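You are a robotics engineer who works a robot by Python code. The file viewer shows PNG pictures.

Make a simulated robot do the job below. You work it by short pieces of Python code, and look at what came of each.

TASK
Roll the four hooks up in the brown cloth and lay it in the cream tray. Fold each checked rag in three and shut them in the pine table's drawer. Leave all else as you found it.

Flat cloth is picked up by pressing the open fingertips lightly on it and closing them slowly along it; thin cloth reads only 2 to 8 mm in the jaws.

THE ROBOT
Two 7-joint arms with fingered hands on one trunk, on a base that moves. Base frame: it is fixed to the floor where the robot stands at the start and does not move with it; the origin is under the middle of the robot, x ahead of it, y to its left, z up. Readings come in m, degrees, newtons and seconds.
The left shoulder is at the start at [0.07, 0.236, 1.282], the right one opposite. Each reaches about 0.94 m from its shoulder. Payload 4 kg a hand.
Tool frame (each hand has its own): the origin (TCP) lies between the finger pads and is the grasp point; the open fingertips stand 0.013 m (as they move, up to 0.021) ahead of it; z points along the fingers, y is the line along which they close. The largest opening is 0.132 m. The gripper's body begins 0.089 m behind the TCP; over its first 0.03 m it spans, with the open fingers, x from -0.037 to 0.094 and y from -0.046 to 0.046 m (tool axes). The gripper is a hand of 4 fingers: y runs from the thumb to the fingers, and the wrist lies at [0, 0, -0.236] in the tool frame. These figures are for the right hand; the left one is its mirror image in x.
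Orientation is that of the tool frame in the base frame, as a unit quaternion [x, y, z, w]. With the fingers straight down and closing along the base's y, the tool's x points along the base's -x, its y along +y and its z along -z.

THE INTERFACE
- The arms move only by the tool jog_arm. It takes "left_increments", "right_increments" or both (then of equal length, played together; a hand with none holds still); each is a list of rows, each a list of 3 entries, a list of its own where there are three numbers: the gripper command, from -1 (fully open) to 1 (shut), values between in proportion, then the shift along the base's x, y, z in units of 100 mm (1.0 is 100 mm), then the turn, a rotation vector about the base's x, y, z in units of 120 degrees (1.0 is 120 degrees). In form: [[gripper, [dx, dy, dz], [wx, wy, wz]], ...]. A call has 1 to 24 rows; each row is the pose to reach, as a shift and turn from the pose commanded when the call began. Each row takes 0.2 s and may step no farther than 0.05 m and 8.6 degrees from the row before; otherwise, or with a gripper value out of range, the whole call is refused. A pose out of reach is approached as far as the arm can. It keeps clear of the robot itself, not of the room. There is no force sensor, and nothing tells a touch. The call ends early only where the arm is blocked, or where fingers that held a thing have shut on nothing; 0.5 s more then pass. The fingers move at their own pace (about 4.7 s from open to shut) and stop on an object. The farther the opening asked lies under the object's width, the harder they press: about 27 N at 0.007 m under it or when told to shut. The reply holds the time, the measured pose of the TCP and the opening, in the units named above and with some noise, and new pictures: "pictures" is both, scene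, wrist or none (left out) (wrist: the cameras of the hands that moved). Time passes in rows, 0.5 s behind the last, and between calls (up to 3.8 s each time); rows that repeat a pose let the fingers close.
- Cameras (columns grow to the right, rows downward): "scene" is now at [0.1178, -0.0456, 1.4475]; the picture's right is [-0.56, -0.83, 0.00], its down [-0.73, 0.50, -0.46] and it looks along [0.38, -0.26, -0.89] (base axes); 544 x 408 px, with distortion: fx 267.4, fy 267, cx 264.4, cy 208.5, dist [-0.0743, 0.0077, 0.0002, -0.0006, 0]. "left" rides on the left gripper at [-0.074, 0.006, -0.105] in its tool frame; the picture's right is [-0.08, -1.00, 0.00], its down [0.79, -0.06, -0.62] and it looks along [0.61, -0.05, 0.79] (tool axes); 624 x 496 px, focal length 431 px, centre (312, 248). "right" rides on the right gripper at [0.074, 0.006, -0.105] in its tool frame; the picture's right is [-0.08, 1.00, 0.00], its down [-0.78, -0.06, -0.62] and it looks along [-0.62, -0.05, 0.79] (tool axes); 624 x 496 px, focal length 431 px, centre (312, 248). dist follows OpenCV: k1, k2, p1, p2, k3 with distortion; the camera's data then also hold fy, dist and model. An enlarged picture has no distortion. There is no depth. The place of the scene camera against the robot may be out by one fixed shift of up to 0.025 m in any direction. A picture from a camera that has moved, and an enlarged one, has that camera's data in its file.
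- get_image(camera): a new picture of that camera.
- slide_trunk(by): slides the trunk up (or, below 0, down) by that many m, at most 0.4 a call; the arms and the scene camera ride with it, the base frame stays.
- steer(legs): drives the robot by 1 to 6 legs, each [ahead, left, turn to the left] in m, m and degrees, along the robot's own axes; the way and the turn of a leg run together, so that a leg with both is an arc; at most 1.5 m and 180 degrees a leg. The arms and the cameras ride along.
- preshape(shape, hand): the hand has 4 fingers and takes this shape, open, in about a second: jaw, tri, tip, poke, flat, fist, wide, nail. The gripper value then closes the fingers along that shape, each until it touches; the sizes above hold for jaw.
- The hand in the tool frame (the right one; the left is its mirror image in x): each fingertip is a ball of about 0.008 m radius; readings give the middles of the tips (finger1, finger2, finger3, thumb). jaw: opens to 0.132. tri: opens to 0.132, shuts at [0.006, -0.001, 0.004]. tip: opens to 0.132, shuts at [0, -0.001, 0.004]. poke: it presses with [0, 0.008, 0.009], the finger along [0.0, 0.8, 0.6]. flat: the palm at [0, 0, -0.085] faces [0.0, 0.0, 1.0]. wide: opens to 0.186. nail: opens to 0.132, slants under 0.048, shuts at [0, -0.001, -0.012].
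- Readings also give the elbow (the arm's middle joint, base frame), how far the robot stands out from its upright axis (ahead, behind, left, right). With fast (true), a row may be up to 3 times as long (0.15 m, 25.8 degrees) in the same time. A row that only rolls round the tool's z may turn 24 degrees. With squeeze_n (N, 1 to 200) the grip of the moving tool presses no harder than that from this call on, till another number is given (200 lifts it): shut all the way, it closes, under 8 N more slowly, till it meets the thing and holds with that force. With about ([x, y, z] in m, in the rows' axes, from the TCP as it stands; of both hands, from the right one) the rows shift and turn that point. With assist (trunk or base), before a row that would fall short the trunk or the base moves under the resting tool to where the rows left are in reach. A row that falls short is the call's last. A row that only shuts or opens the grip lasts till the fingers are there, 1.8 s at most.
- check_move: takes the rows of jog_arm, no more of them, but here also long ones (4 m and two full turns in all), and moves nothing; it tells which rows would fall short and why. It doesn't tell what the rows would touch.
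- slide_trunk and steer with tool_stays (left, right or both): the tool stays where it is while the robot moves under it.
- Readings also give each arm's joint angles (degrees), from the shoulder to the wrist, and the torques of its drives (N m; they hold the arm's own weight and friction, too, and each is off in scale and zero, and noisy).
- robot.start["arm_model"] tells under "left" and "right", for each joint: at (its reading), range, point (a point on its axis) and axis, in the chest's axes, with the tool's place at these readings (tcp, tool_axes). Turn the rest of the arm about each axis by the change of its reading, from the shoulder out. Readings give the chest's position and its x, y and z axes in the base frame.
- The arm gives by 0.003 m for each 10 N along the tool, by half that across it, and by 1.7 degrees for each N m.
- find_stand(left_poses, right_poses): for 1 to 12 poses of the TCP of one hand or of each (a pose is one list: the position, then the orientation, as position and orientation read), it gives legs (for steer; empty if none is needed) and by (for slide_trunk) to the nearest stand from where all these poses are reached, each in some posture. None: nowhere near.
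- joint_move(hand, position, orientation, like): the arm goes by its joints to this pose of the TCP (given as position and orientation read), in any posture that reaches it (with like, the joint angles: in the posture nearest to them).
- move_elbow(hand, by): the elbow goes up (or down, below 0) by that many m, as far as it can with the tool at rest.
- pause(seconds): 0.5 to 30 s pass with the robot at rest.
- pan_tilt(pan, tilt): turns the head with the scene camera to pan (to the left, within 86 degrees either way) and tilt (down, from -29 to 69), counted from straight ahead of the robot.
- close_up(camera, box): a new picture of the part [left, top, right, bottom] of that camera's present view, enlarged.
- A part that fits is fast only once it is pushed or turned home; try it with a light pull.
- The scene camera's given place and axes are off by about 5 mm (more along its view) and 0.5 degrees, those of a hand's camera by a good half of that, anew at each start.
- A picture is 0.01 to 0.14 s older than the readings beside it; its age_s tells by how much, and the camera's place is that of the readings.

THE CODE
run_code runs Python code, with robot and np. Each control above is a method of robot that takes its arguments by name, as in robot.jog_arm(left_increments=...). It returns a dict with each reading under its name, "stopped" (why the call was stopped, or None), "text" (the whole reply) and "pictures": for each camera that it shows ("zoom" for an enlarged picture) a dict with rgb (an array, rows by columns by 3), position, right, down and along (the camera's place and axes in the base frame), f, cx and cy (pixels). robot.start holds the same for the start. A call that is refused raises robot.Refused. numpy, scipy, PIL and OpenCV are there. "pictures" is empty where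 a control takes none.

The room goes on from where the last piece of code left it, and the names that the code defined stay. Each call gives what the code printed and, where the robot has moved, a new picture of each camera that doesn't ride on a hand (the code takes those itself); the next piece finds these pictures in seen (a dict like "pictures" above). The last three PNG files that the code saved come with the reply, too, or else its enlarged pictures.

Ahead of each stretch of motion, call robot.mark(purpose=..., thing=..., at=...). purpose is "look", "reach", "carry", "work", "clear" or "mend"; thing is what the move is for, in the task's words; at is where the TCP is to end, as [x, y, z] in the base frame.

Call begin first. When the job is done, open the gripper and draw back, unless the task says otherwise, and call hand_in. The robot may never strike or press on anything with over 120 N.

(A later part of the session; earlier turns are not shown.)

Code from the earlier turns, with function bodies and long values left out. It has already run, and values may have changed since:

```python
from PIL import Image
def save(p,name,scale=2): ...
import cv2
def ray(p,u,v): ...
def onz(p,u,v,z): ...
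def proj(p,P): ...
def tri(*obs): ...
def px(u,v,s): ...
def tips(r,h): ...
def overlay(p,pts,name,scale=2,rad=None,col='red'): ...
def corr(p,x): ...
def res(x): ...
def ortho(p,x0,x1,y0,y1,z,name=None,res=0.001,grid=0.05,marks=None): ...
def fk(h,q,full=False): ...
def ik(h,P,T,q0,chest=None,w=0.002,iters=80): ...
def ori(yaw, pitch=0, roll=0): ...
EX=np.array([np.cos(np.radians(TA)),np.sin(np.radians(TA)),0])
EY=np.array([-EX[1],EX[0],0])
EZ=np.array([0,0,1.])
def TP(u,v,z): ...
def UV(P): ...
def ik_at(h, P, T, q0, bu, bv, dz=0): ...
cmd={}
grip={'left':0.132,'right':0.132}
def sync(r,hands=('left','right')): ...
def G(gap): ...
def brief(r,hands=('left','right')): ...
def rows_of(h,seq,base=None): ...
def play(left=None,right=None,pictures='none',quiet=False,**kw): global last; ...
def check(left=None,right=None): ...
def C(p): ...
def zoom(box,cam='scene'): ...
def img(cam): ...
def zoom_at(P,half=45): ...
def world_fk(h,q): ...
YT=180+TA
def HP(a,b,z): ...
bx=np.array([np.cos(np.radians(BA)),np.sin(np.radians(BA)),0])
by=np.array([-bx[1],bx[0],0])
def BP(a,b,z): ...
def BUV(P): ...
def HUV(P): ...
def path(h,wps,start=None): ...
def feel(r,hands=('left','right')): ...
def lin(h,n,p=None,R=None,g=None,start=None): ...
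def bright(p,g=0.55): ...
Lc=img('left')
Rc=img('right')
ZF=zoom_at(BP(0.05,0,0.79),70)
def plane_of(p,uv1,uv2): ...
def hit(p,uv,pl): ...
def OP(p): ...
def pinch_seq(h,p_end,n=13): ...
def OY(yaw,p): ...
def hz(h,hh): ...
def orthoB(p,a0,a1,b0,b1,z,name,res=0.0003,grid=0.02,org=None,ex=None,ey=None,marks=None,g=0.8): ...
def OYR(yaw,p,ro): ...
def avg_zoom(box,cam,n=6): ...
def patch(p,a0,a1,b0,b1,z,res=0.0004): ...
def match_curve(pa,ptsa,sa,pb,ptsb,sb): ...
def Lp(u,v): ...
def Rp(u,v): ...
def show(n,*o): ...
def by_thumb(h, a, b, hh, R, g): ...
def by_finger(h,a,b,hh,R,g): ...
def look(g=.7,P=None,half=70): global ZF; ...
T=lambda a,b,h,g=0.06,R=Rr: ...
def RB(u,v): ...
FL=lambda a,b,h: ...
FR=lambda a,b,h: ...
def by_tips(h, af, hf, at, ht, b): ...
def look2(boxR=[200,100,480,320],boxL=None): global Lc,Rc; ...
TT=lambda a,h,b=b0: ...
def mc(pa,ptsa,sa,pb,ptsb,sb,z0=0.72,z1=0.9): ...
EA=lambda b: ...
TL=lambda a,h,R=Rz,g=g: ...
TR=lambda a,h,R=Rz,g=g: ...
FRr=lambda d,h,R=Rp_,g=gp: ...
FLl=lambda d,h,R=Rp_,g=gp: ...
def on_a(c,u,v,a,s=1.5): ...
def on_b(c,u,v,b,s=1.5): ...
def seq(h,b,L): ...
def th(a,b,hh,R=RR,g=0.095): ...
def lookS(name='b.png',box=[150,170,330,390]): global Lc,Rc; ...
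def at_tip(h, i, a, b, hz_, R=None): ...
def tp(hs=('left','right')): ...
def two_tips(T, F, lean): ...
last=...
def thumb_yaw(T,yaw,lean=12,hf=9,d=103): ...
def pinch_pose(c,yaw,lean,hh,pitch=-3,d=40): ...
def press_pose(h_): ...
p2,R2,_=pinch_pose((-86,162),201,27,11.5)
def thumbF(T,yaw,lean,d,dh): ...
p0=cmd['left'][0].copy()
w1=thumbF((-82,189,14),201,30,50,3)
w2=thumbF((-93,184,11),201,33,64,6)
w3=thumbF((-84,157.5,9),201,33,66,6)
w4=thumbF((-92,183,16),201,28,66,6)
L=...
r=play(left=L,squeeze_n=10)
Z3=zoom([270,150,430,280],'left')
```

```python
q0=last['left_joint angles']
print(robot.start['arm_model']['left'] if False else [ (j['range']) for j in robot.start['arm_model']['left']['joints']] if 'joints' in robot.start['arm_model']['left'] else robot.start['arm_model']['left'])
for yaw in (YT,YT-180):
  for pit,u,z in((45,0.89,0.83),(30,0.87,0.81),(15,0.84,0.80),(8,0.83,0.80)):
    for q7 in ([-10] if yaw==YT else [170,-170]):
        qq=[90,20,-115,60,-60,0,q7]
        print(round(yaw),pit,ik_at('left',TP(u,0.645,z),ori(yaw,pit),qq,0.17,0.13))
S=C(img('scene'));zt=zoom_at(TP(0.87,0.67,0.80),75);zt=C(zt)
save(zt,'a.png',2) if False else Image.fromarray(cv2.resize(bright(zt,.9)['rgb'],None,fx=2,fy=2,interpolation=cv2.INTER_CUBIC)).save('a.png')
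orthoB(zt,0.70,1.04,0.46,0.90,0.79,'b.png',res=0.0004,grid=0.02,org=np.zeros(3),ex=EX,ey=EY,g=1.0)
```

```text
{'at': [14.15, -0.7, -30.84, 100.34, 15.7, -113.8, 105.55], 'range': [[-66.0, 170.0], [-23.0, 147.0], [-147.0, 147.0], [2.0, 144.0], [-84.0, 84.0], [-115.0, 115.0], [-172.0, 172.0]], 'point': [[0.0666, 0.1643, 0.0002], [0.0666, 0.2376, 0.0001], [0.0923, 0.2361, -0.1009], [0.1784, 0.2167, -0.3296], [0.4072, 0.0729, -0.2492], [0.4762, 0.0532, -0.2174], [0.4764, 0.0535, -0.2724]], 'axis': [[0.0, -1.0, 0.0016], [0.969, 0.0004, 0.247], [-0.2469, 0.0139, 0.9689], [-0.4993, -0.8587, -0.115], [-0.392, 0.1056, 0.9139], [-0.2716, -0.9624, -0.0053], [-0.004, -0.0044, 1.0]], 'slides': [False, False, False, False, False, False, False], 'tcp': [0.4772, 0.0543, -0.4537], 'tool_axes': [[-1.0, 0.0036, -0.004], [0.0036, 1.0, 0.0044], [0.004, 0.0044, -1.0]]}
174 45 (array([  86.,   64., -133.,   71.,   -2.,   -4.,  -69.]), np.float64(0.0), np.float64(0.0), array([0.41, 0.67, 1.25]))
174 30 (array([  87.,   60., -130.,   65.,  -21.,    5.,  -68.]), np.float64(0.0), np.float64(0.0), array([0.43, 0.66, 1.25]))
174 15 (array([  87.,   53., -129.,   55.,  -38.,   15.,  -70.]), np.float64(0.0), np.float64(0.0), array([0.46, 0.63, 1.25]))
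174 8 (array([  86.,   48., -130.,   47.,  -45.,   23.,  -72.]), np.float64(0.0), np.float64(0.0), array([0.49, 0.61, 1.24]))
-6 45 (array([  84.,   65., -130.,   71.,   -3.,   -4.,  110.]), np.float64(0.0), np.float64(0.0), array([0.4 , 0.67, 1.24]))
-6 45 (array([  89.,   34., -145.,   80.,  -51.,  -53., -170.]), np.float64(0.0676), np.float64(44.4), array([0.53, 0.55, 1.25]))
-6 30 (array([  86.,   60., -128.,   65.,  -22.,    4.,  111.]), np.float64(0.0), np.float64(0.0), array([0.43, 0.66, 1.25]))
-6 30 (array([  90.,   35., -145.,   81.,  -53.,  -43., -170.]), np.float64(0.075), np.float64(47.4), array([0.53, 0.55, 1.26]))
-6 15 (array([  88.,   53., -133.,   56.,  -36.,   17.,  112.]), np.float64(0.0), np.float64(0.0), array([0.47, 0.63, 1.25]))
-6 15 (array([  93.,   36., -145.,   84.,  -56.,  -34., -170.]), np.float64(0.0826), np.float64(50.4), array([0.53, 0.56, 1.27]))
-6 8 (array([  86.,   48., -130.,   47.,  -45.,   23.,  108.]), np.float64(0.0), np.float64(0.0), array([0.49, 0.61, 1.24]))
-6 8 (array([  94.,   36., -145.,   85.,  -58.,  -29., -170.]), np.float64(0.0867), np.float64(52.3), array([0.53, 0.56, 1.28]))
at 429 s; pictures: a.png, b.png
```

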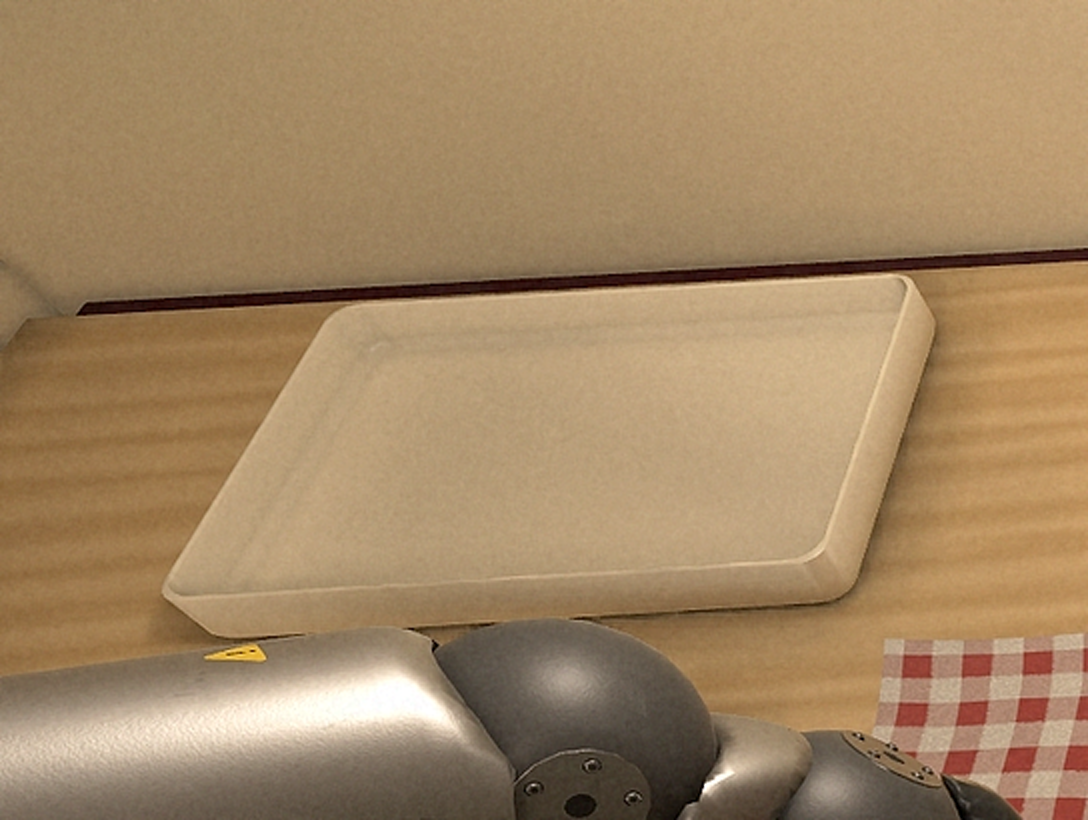

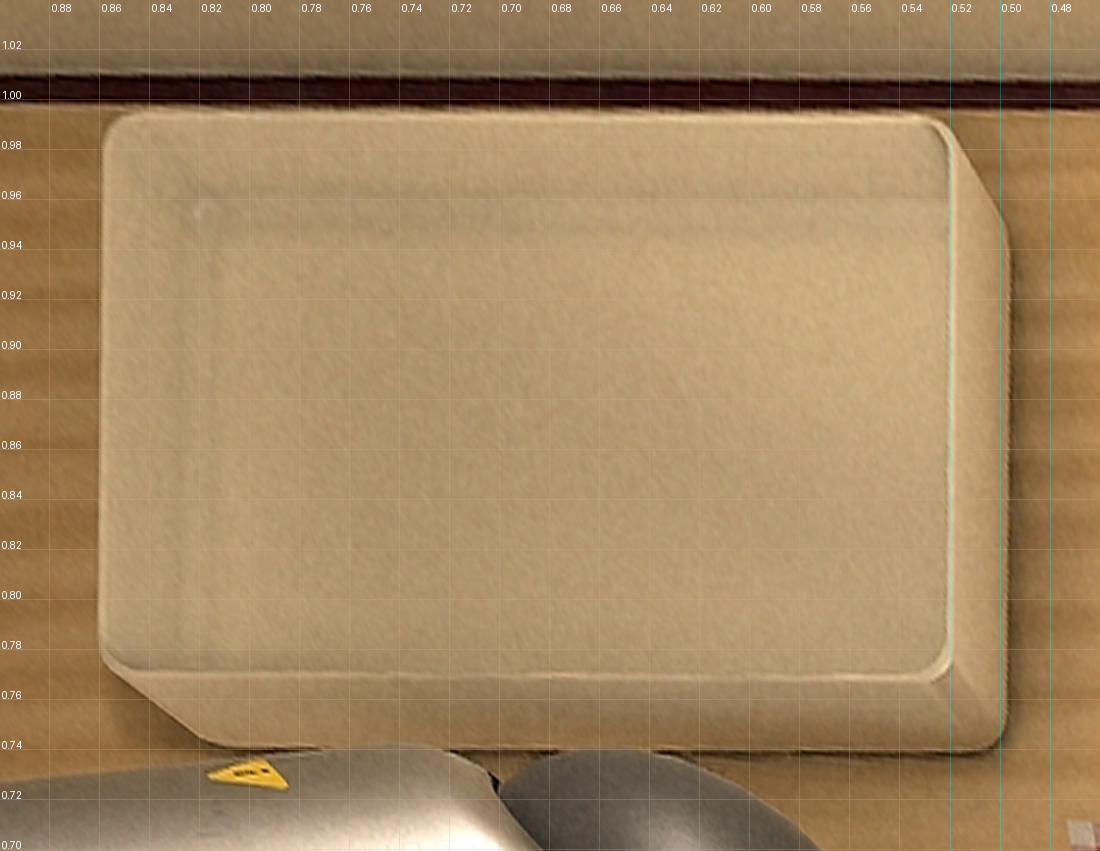

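```python
pRp=BP(-0.02,-0.17,0.92)
robot.mark(purpose='clear',thing='brown cloth roll',at=pRp.tolist())
p0=cmd['right'][0].copy()
R_=path('right',[(3,p0+0.03*EZ-0.005*by,None,None),(9,pRp,OP(8),0.05)])
pg,Rg,gg=two_tips((-22,98,52),(-122,60,52),0)
pm,Rm,_=two_tips((-45,160,62),(-125,130,64),12)
L=path('left',[(3,cmd['left'][0]+0.03*EZ+0.003*by,None,None),(6,pm,Rm,0.075)])
check(left=L,right=R_)
r=play(left=L+[L[-1]]*3,right=R_,quiet=True)
robot.mark(purpose='reach',thing='brown cloth roll',at=BP(-0.072,0.079,0.793).tolist())
r=robot.preshape(shape='jaw',hand='left');last=r;grip['left']=0.132
L=path('left',[(8,pg,Rg,0.092)])
r=play(left=L);tp(['left'])
look(.6,BP(-0.06,0.06,0.79),70)
```

```text
every row is in reach
left fingertips at the last pose, as now bent (base frame): [[0.41, 0.138, 0.859], [0.484, 0.129, 0.846], [0.421, 0.094, 0.868], [0.549, 0.145, 0.845]]
right fingertips at the last pose, as now bent (base frame): [[0.508, -0.203, 0.911], [0.511, -0.18, 0.911], [0.513, -0.157, 0.911], [0.572, -0.188, 0.921]]
NOTE ["left joints allow a turn about the tool's z of: [170.0, -180.0]", "right joints allow a turn about the tool's z of: [190.0, -160.0]"]
NOTE ["left joints allow a turn about the tool's z of: [190.0, -170.0]"]
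l uvz [0.51   0.1197 0.8389] err [ 0.8  0.5 -0.7] gap 0.0912 q [90, 22, -113, 100, -67, -4, 6]
left [[-130.3, 81.9, 50.9], [-122.7, 60.8, 51.3], [-114.4, 38.8, 50.9], [-21.2, 98.2, 51.1]]
at 436 s; pictures: scene, a.png, c.png
```

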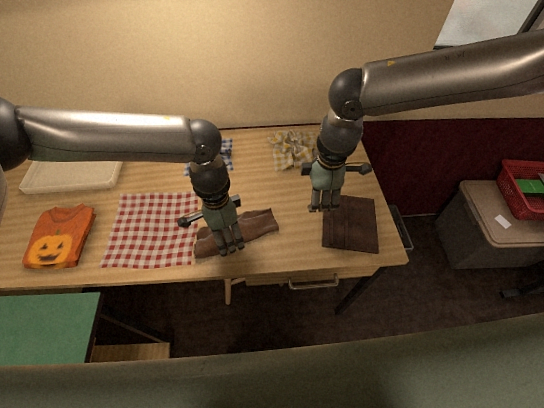

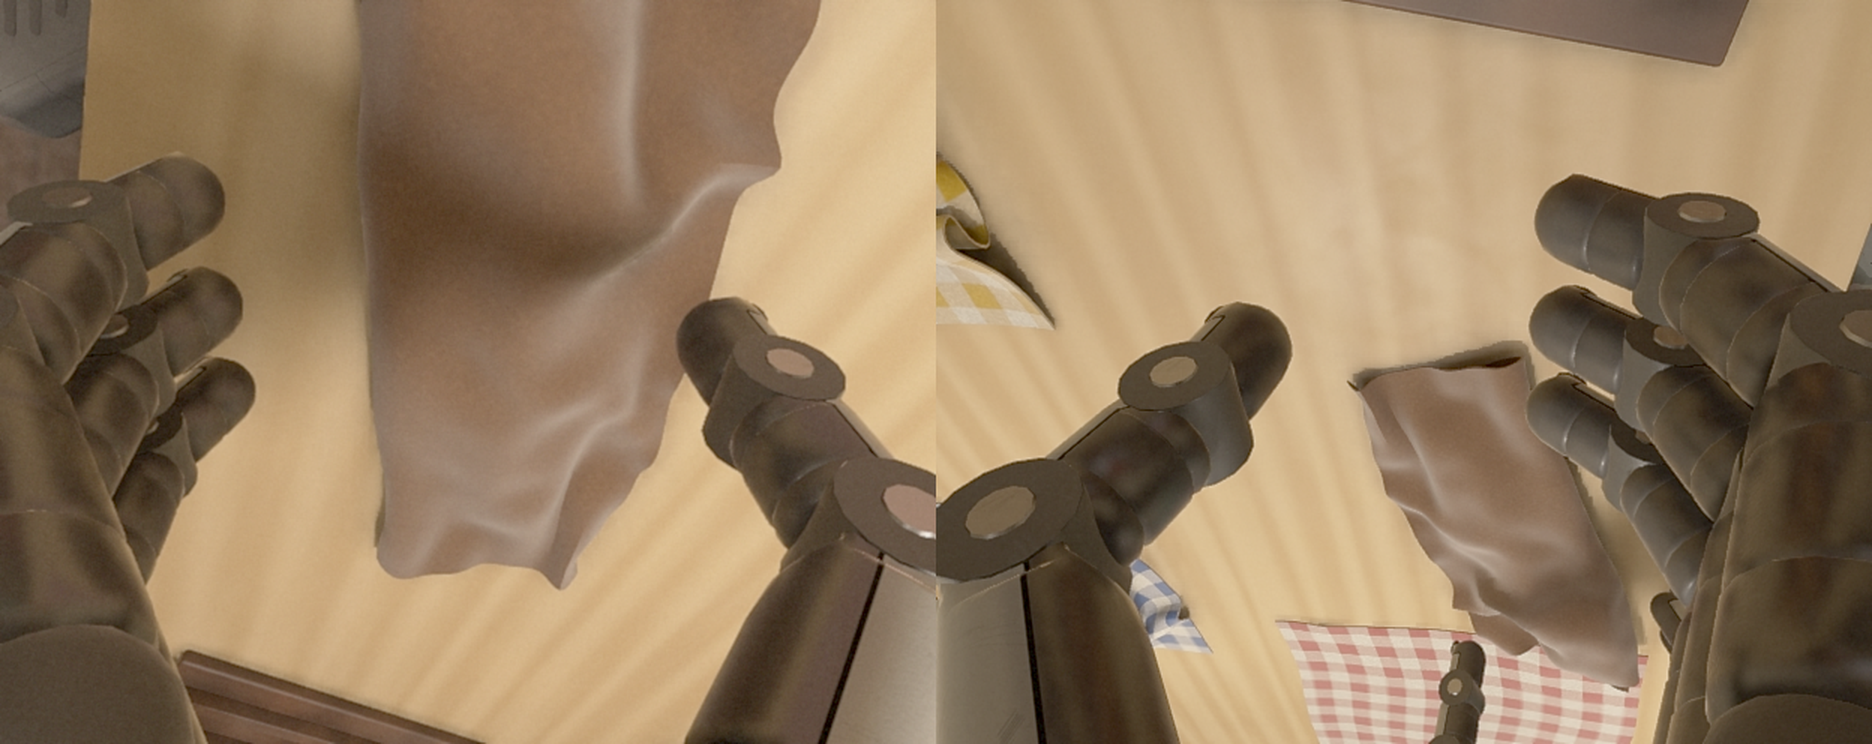

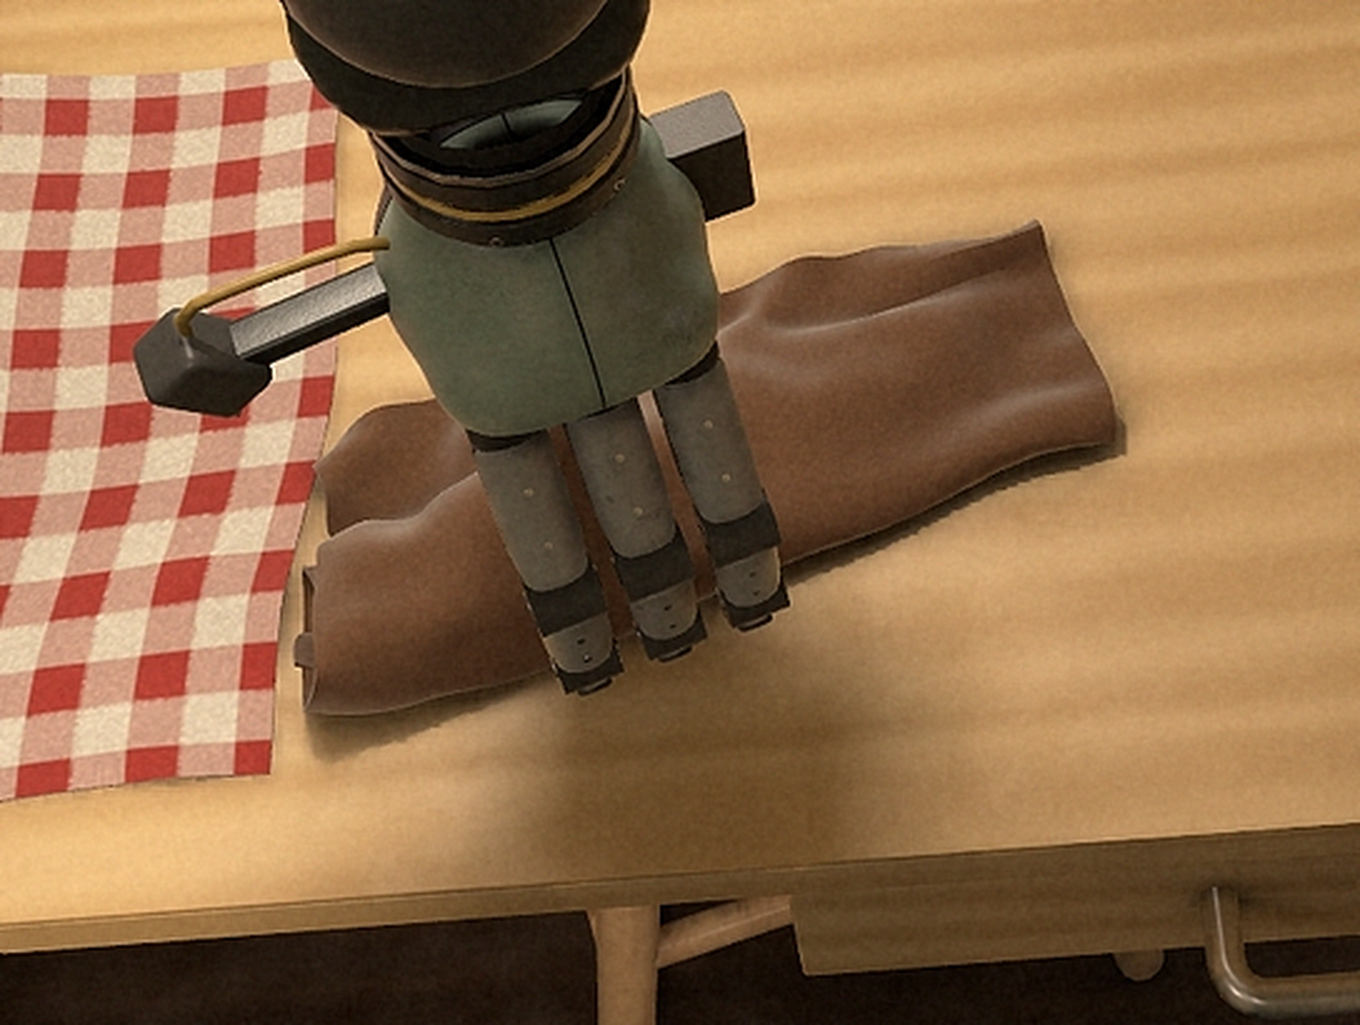

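```python
orthoB(Lc,-0.16,0.05,-0.10,0.22,0.795,'a.png',res=0.00025,g=.7)
orthoB(Rc,-0.16,0.05,-0.10,0.22,0.795,'b.png',res=0.00025,g=.7)
Z1=zoom([260,210,500,470],'right');Image.fromarray(cv2.resize(bright(Z1,.8)['rgb'],None,fx=2,fy=2,interpolation=cv2.INTER_CUBIC)).save('c.png')
```

```text
at 436 s; pictures: a.png, b.png, c.png
```

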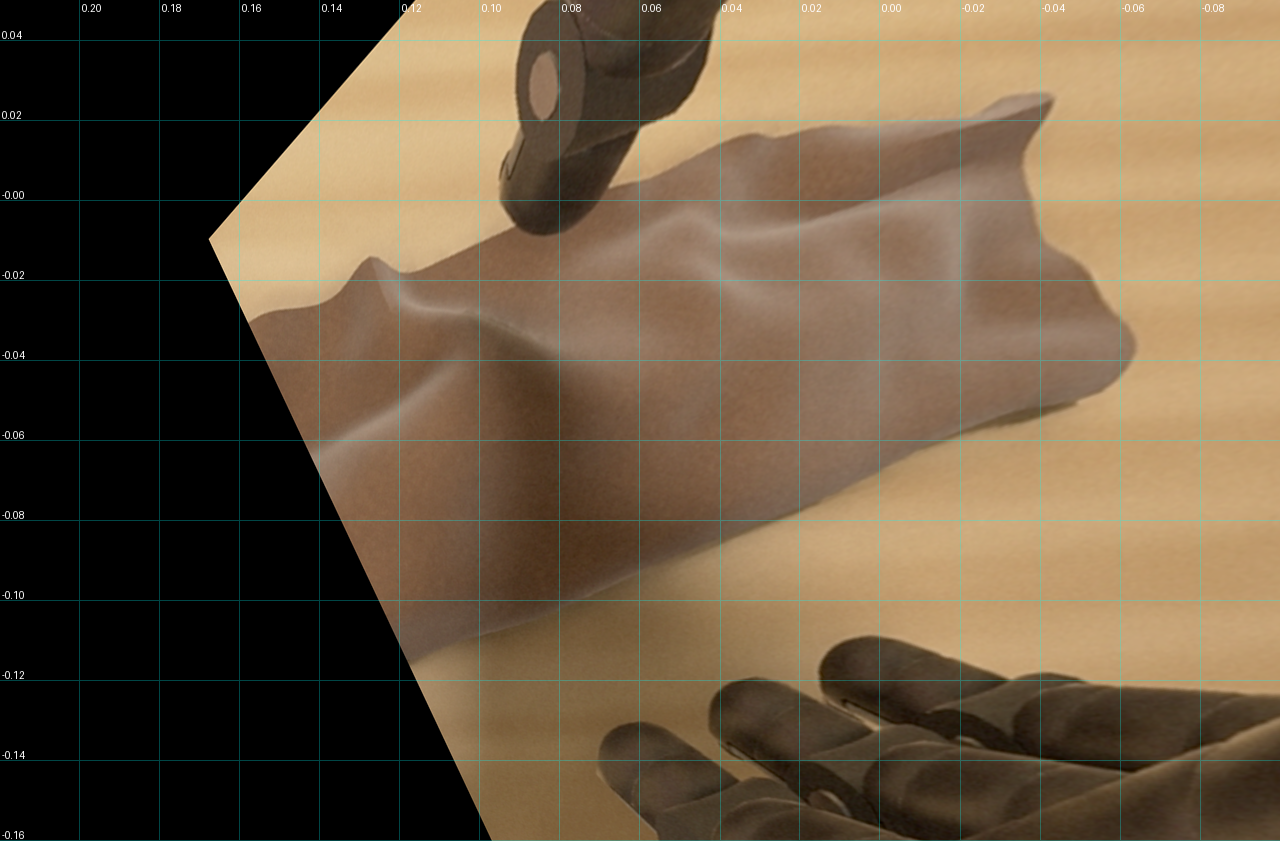

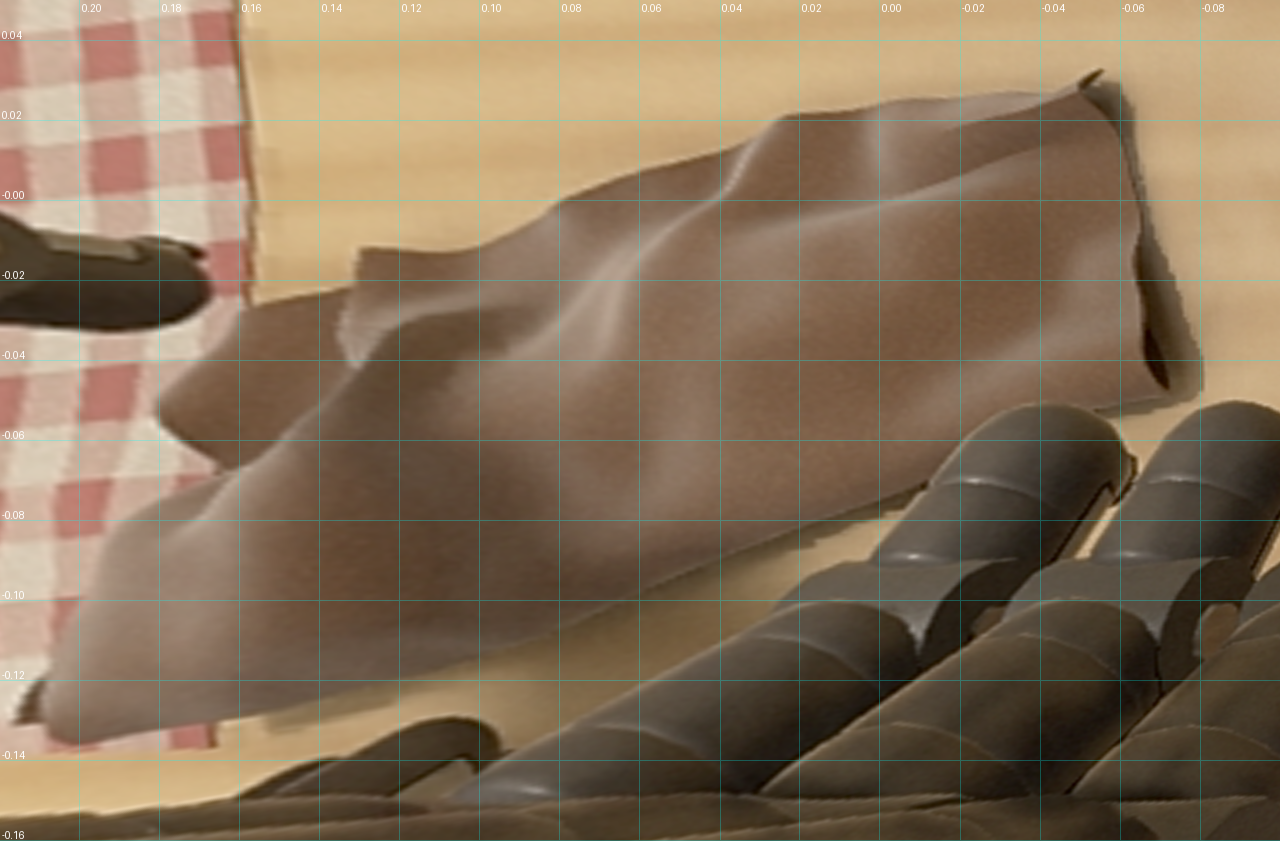

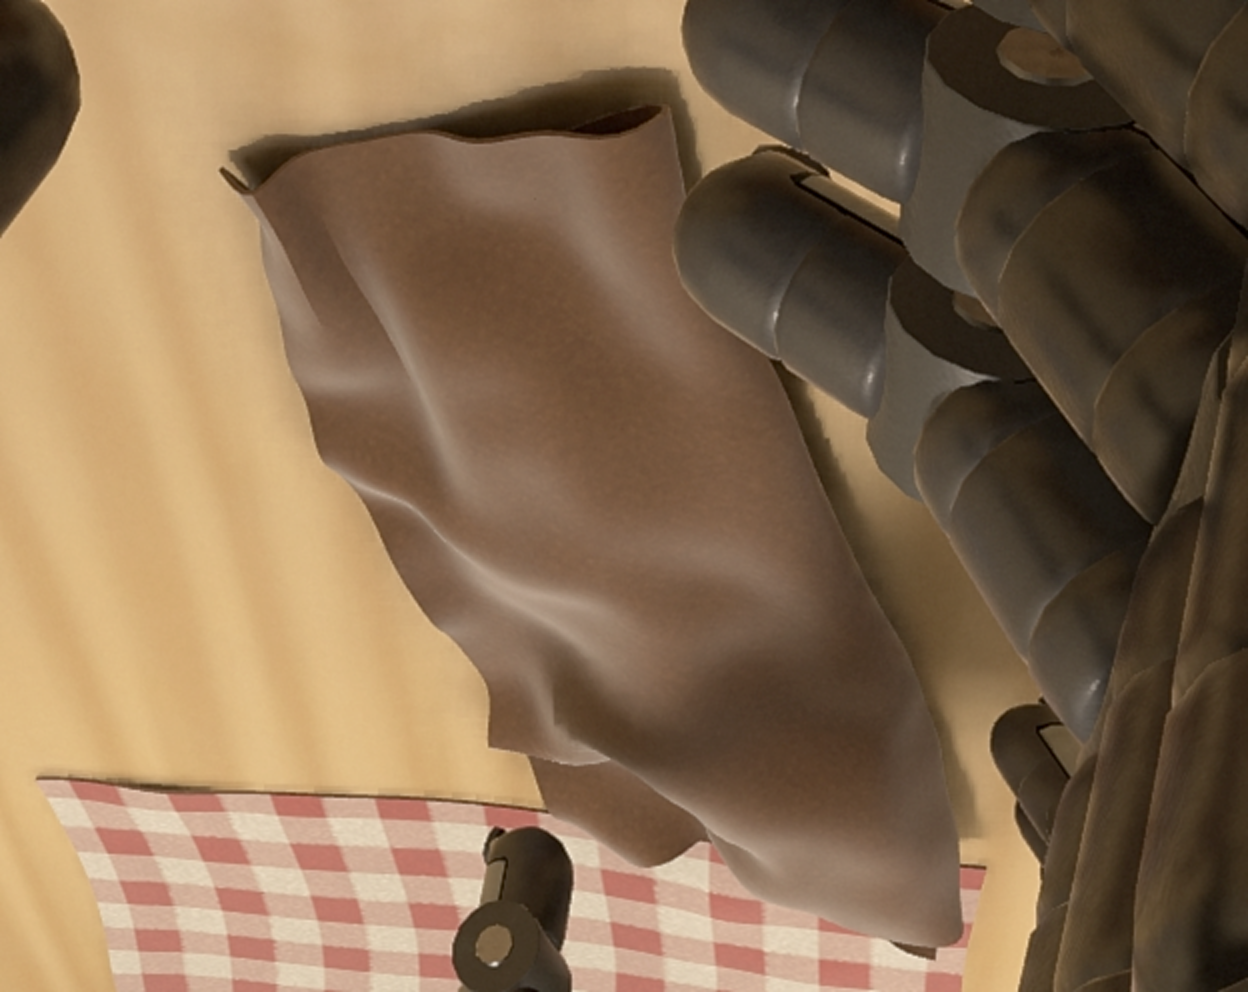

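```python
p1,R1,g1=two_tips((-18,91,7.5),(-107.5,56.7,5.8),0);print(g1)
e=-0.934*bx-0.358*by
L=path('left',[(6,p1+[0,0,0.004],R1,g1),(2,p1,R1,g1)])
L+=lin('left',12,p1+e*0.010,R1,0.042,start=L[-1]);L+=[L[-1]]
r=play(left=L,squeeze_n=5);tp(['left']);feel(r,['left'])
look(.6,BP(-0.06,0.06,0.79),70)
```

```text
0.07786255786280694
NOTE ["left joints allow a turn about the tool's z of: [190.0, -170.0]"]
l uvz [0.5104 0.1116 0.7936] err [ 1.6  1.1 -0.6] gap 0.046 q [86, 18, -116, 95, -63, -8, 6]
left [[-109.0, 81.4, 4.9], [-100.6, 60.6, 4.8], [-92.5, 39.1, 4.4], [-43.4, 82.4, 7.8]]
l tq [17.9, 0.07, 7.54, 1.46, -0.25, -0.03, -0.11] tips [[30.6, 5.2], [30.2, 5.2], [30.5, 5.5], [-31.0, 3.4]]
at 442 s; pictures: scene, a.png, c.png
```

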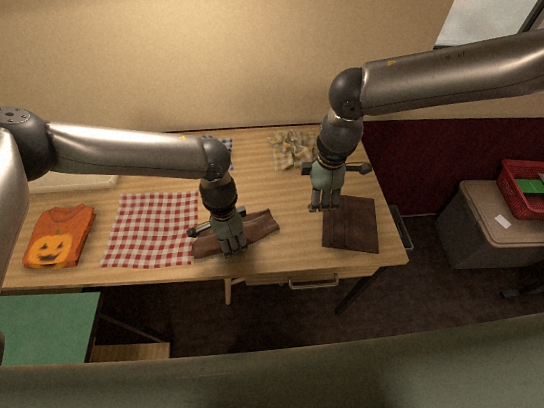

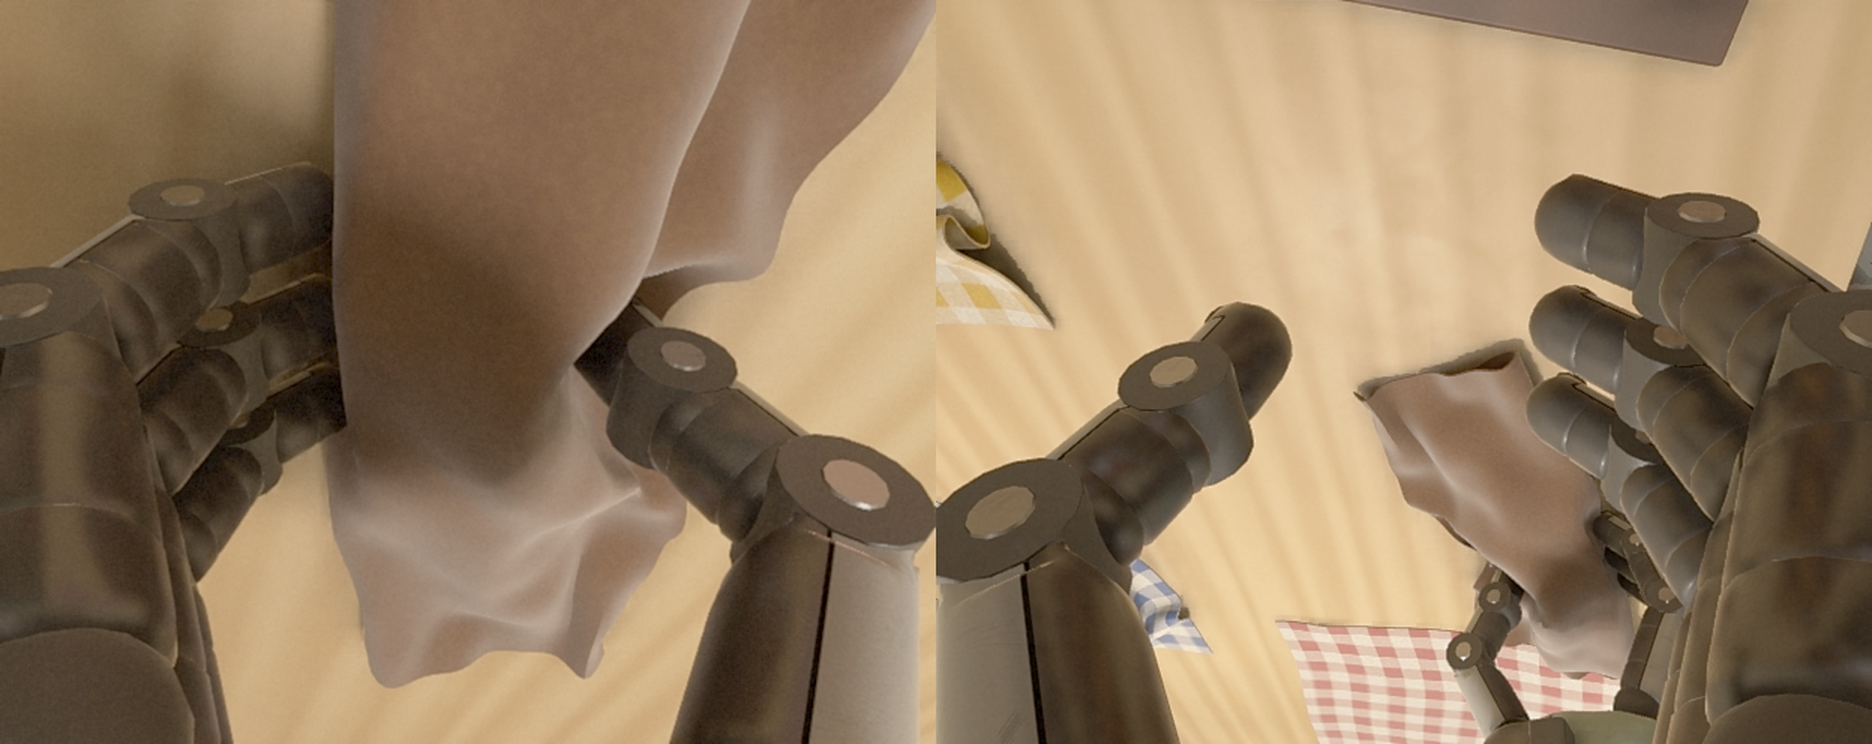

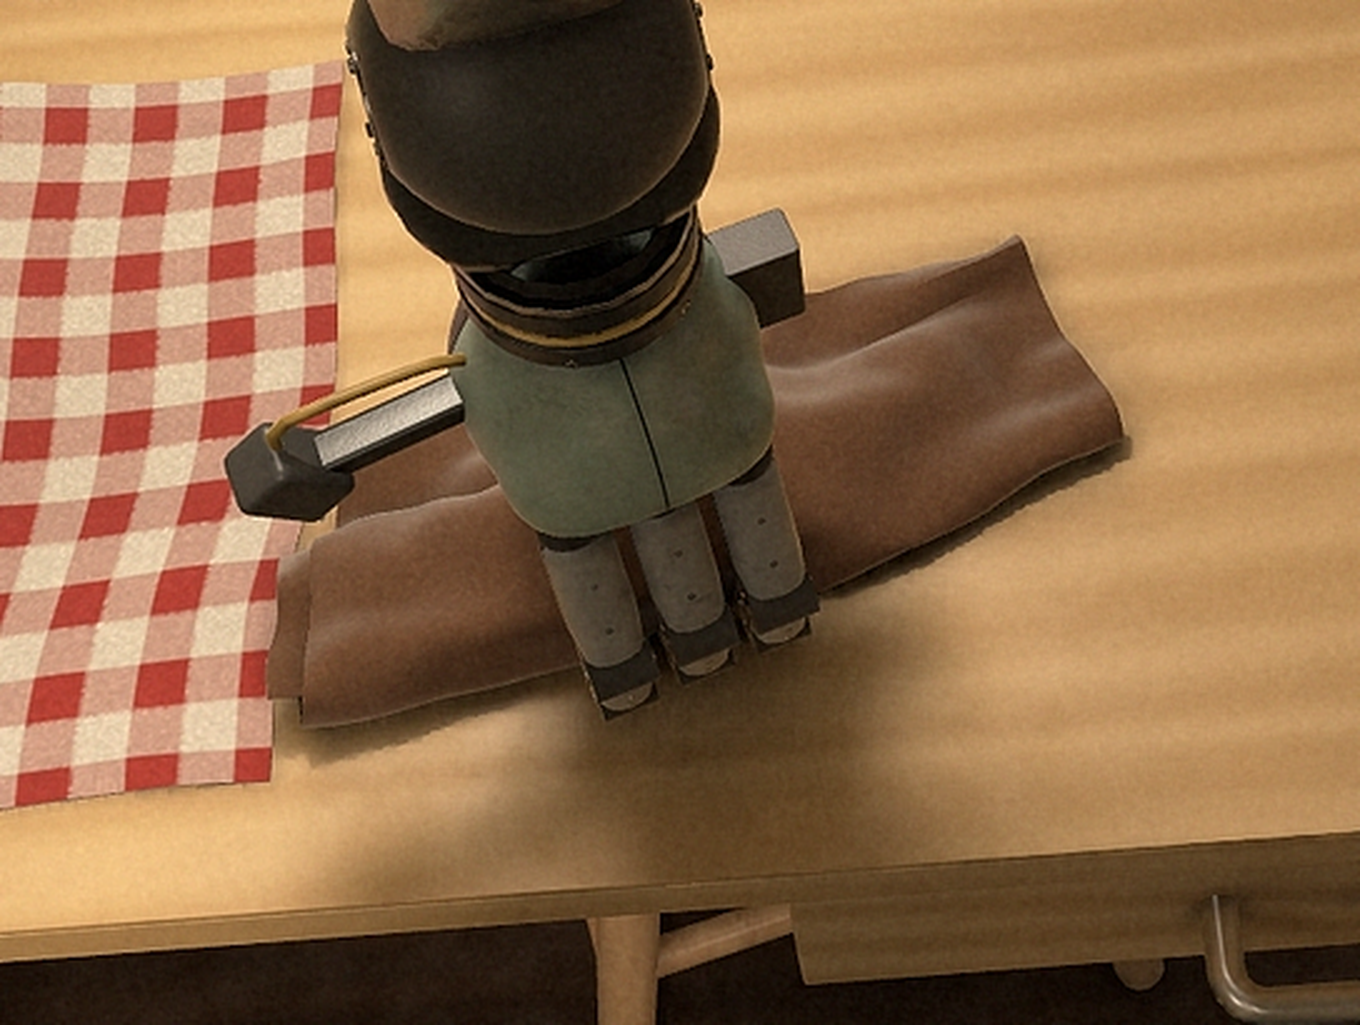

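```python
look(.6)
Z2=zoom([330,170,510,420],'left');Z1=zoom([280,260,440,440],'right')
Image.fromarray(np.concatenate([cv2.resize(bright(z,.6)['rgb'],None,fx=1.5,fy=1.5,interpolation=cv2.INTER_CUBIC) for z in (Z2,Z1)],1)).save('b.png')
orthoB(Lc,-0.16,0.05,-0.10,0.22,0.795,'c.png',res=0.00025,g=.7)
```

```text
at 442 s; pictures: a.png, b.png, c.png
```

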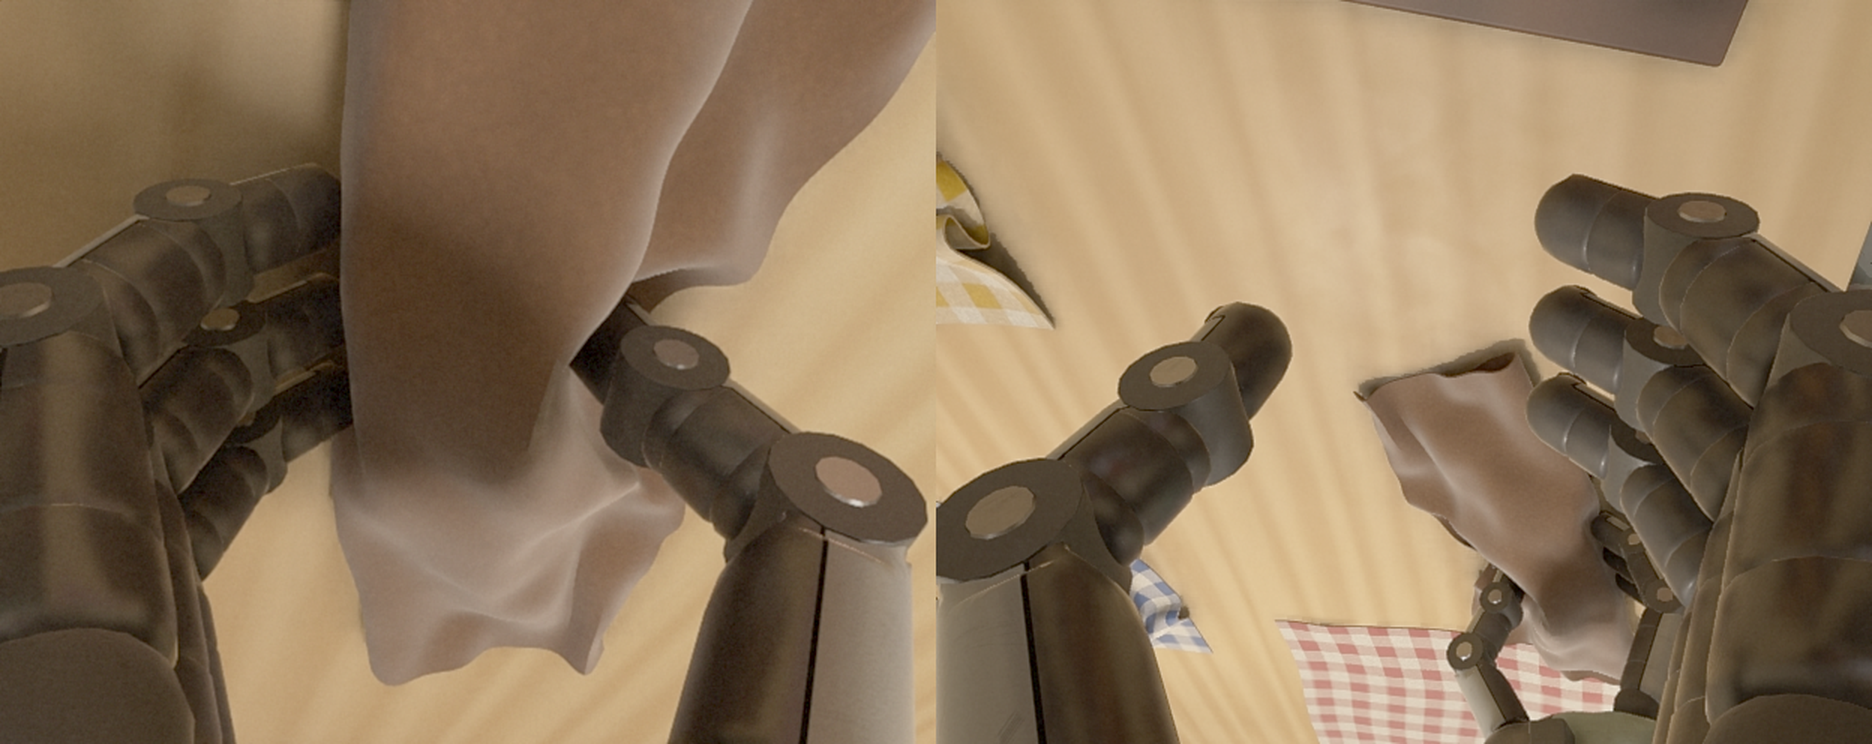

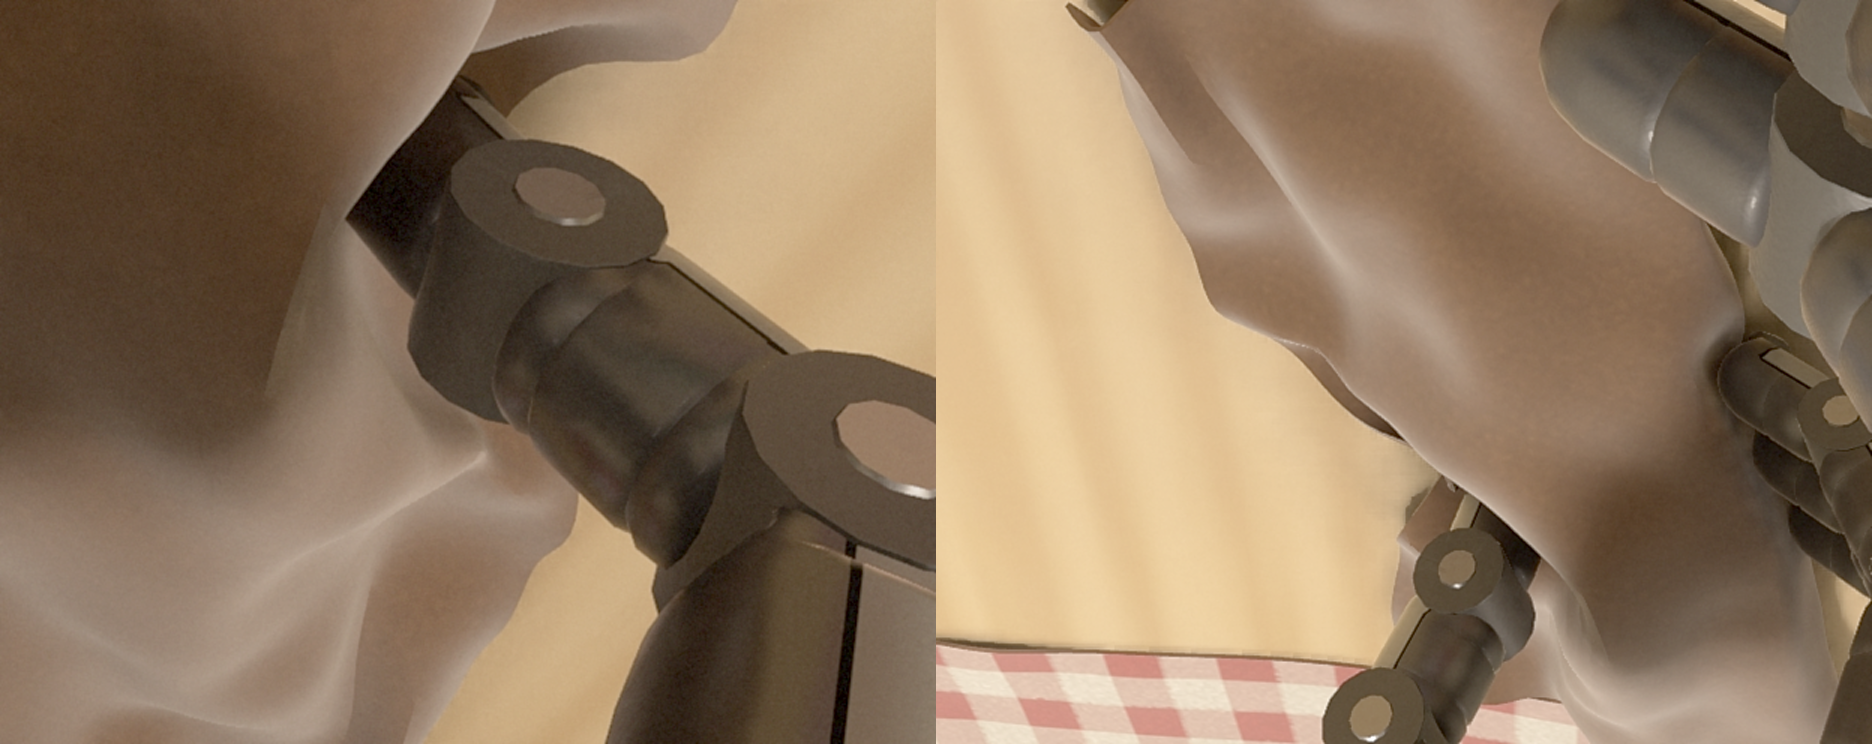

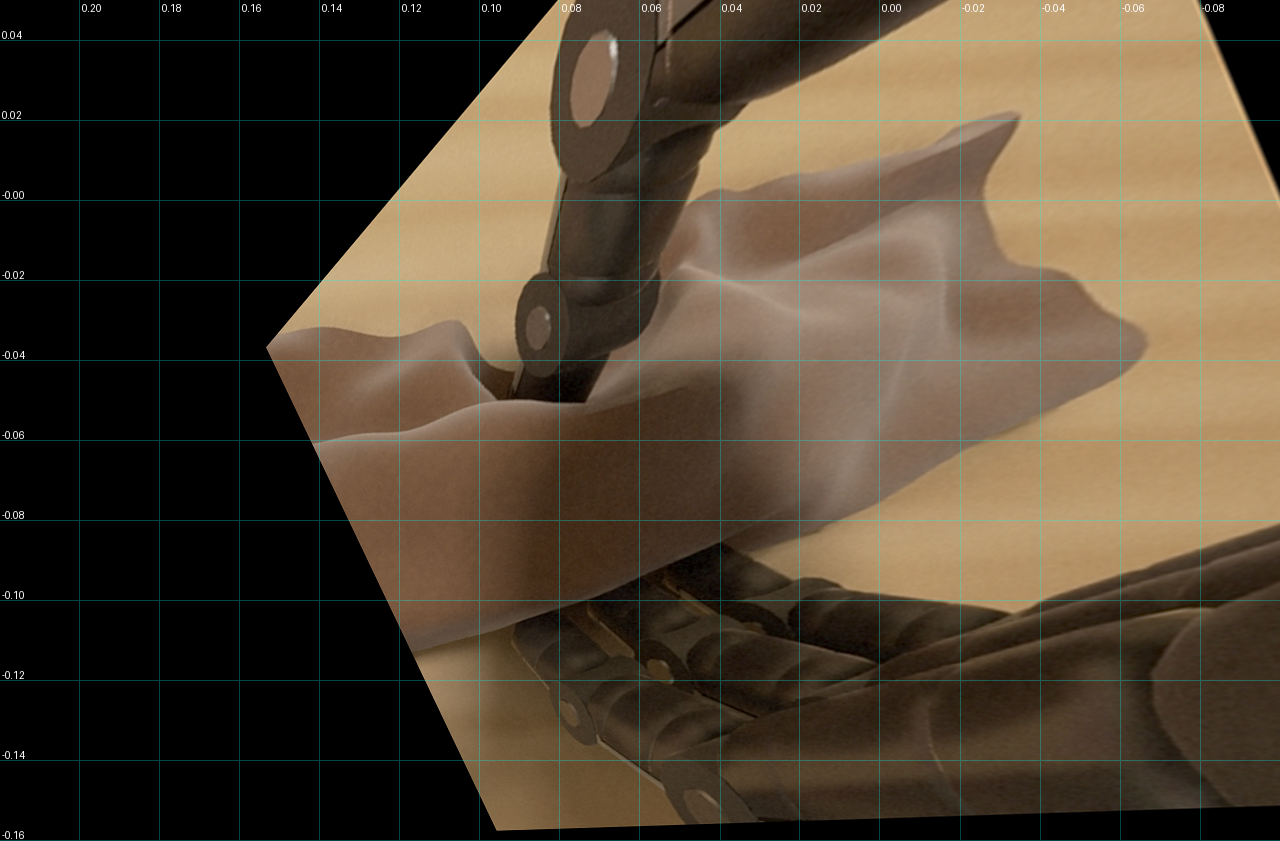

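```python
L=lin('left',5,cmd['left'][0]+e*0.002,None,0.028);L+=[L[-1]]*2
r=play(left=L);tp(['left']);feel(r,['left'])
look(.6,BP(-0.06,0.06,0.79),70)
```

```text
NOTE ["left joints allow a turn about the tool's z of: [190.0, -170.0]"]
l uvz [0.5087 0.1105 0.7951] err [1.8 0.6 0.9] gap 0.0413 q [86, 18, -116, 96, -63, -8, 6]
left [[-110.5, 79.7, 6.2], [-100.1, 60.1, 6.4], [-91.7, 38.4, 6.2], [-46.3, 80.7, 10.2]]
l tq [17.63, 0.53, 7.31, 1.34, -0.24, 0.0, -0.13] tips [[30.6, 5.3], [28.0, 5.1], [28.0, 5.2], [-29.7, 2.6]]
at 444 s; pictures: scene, a.png, c.png
```

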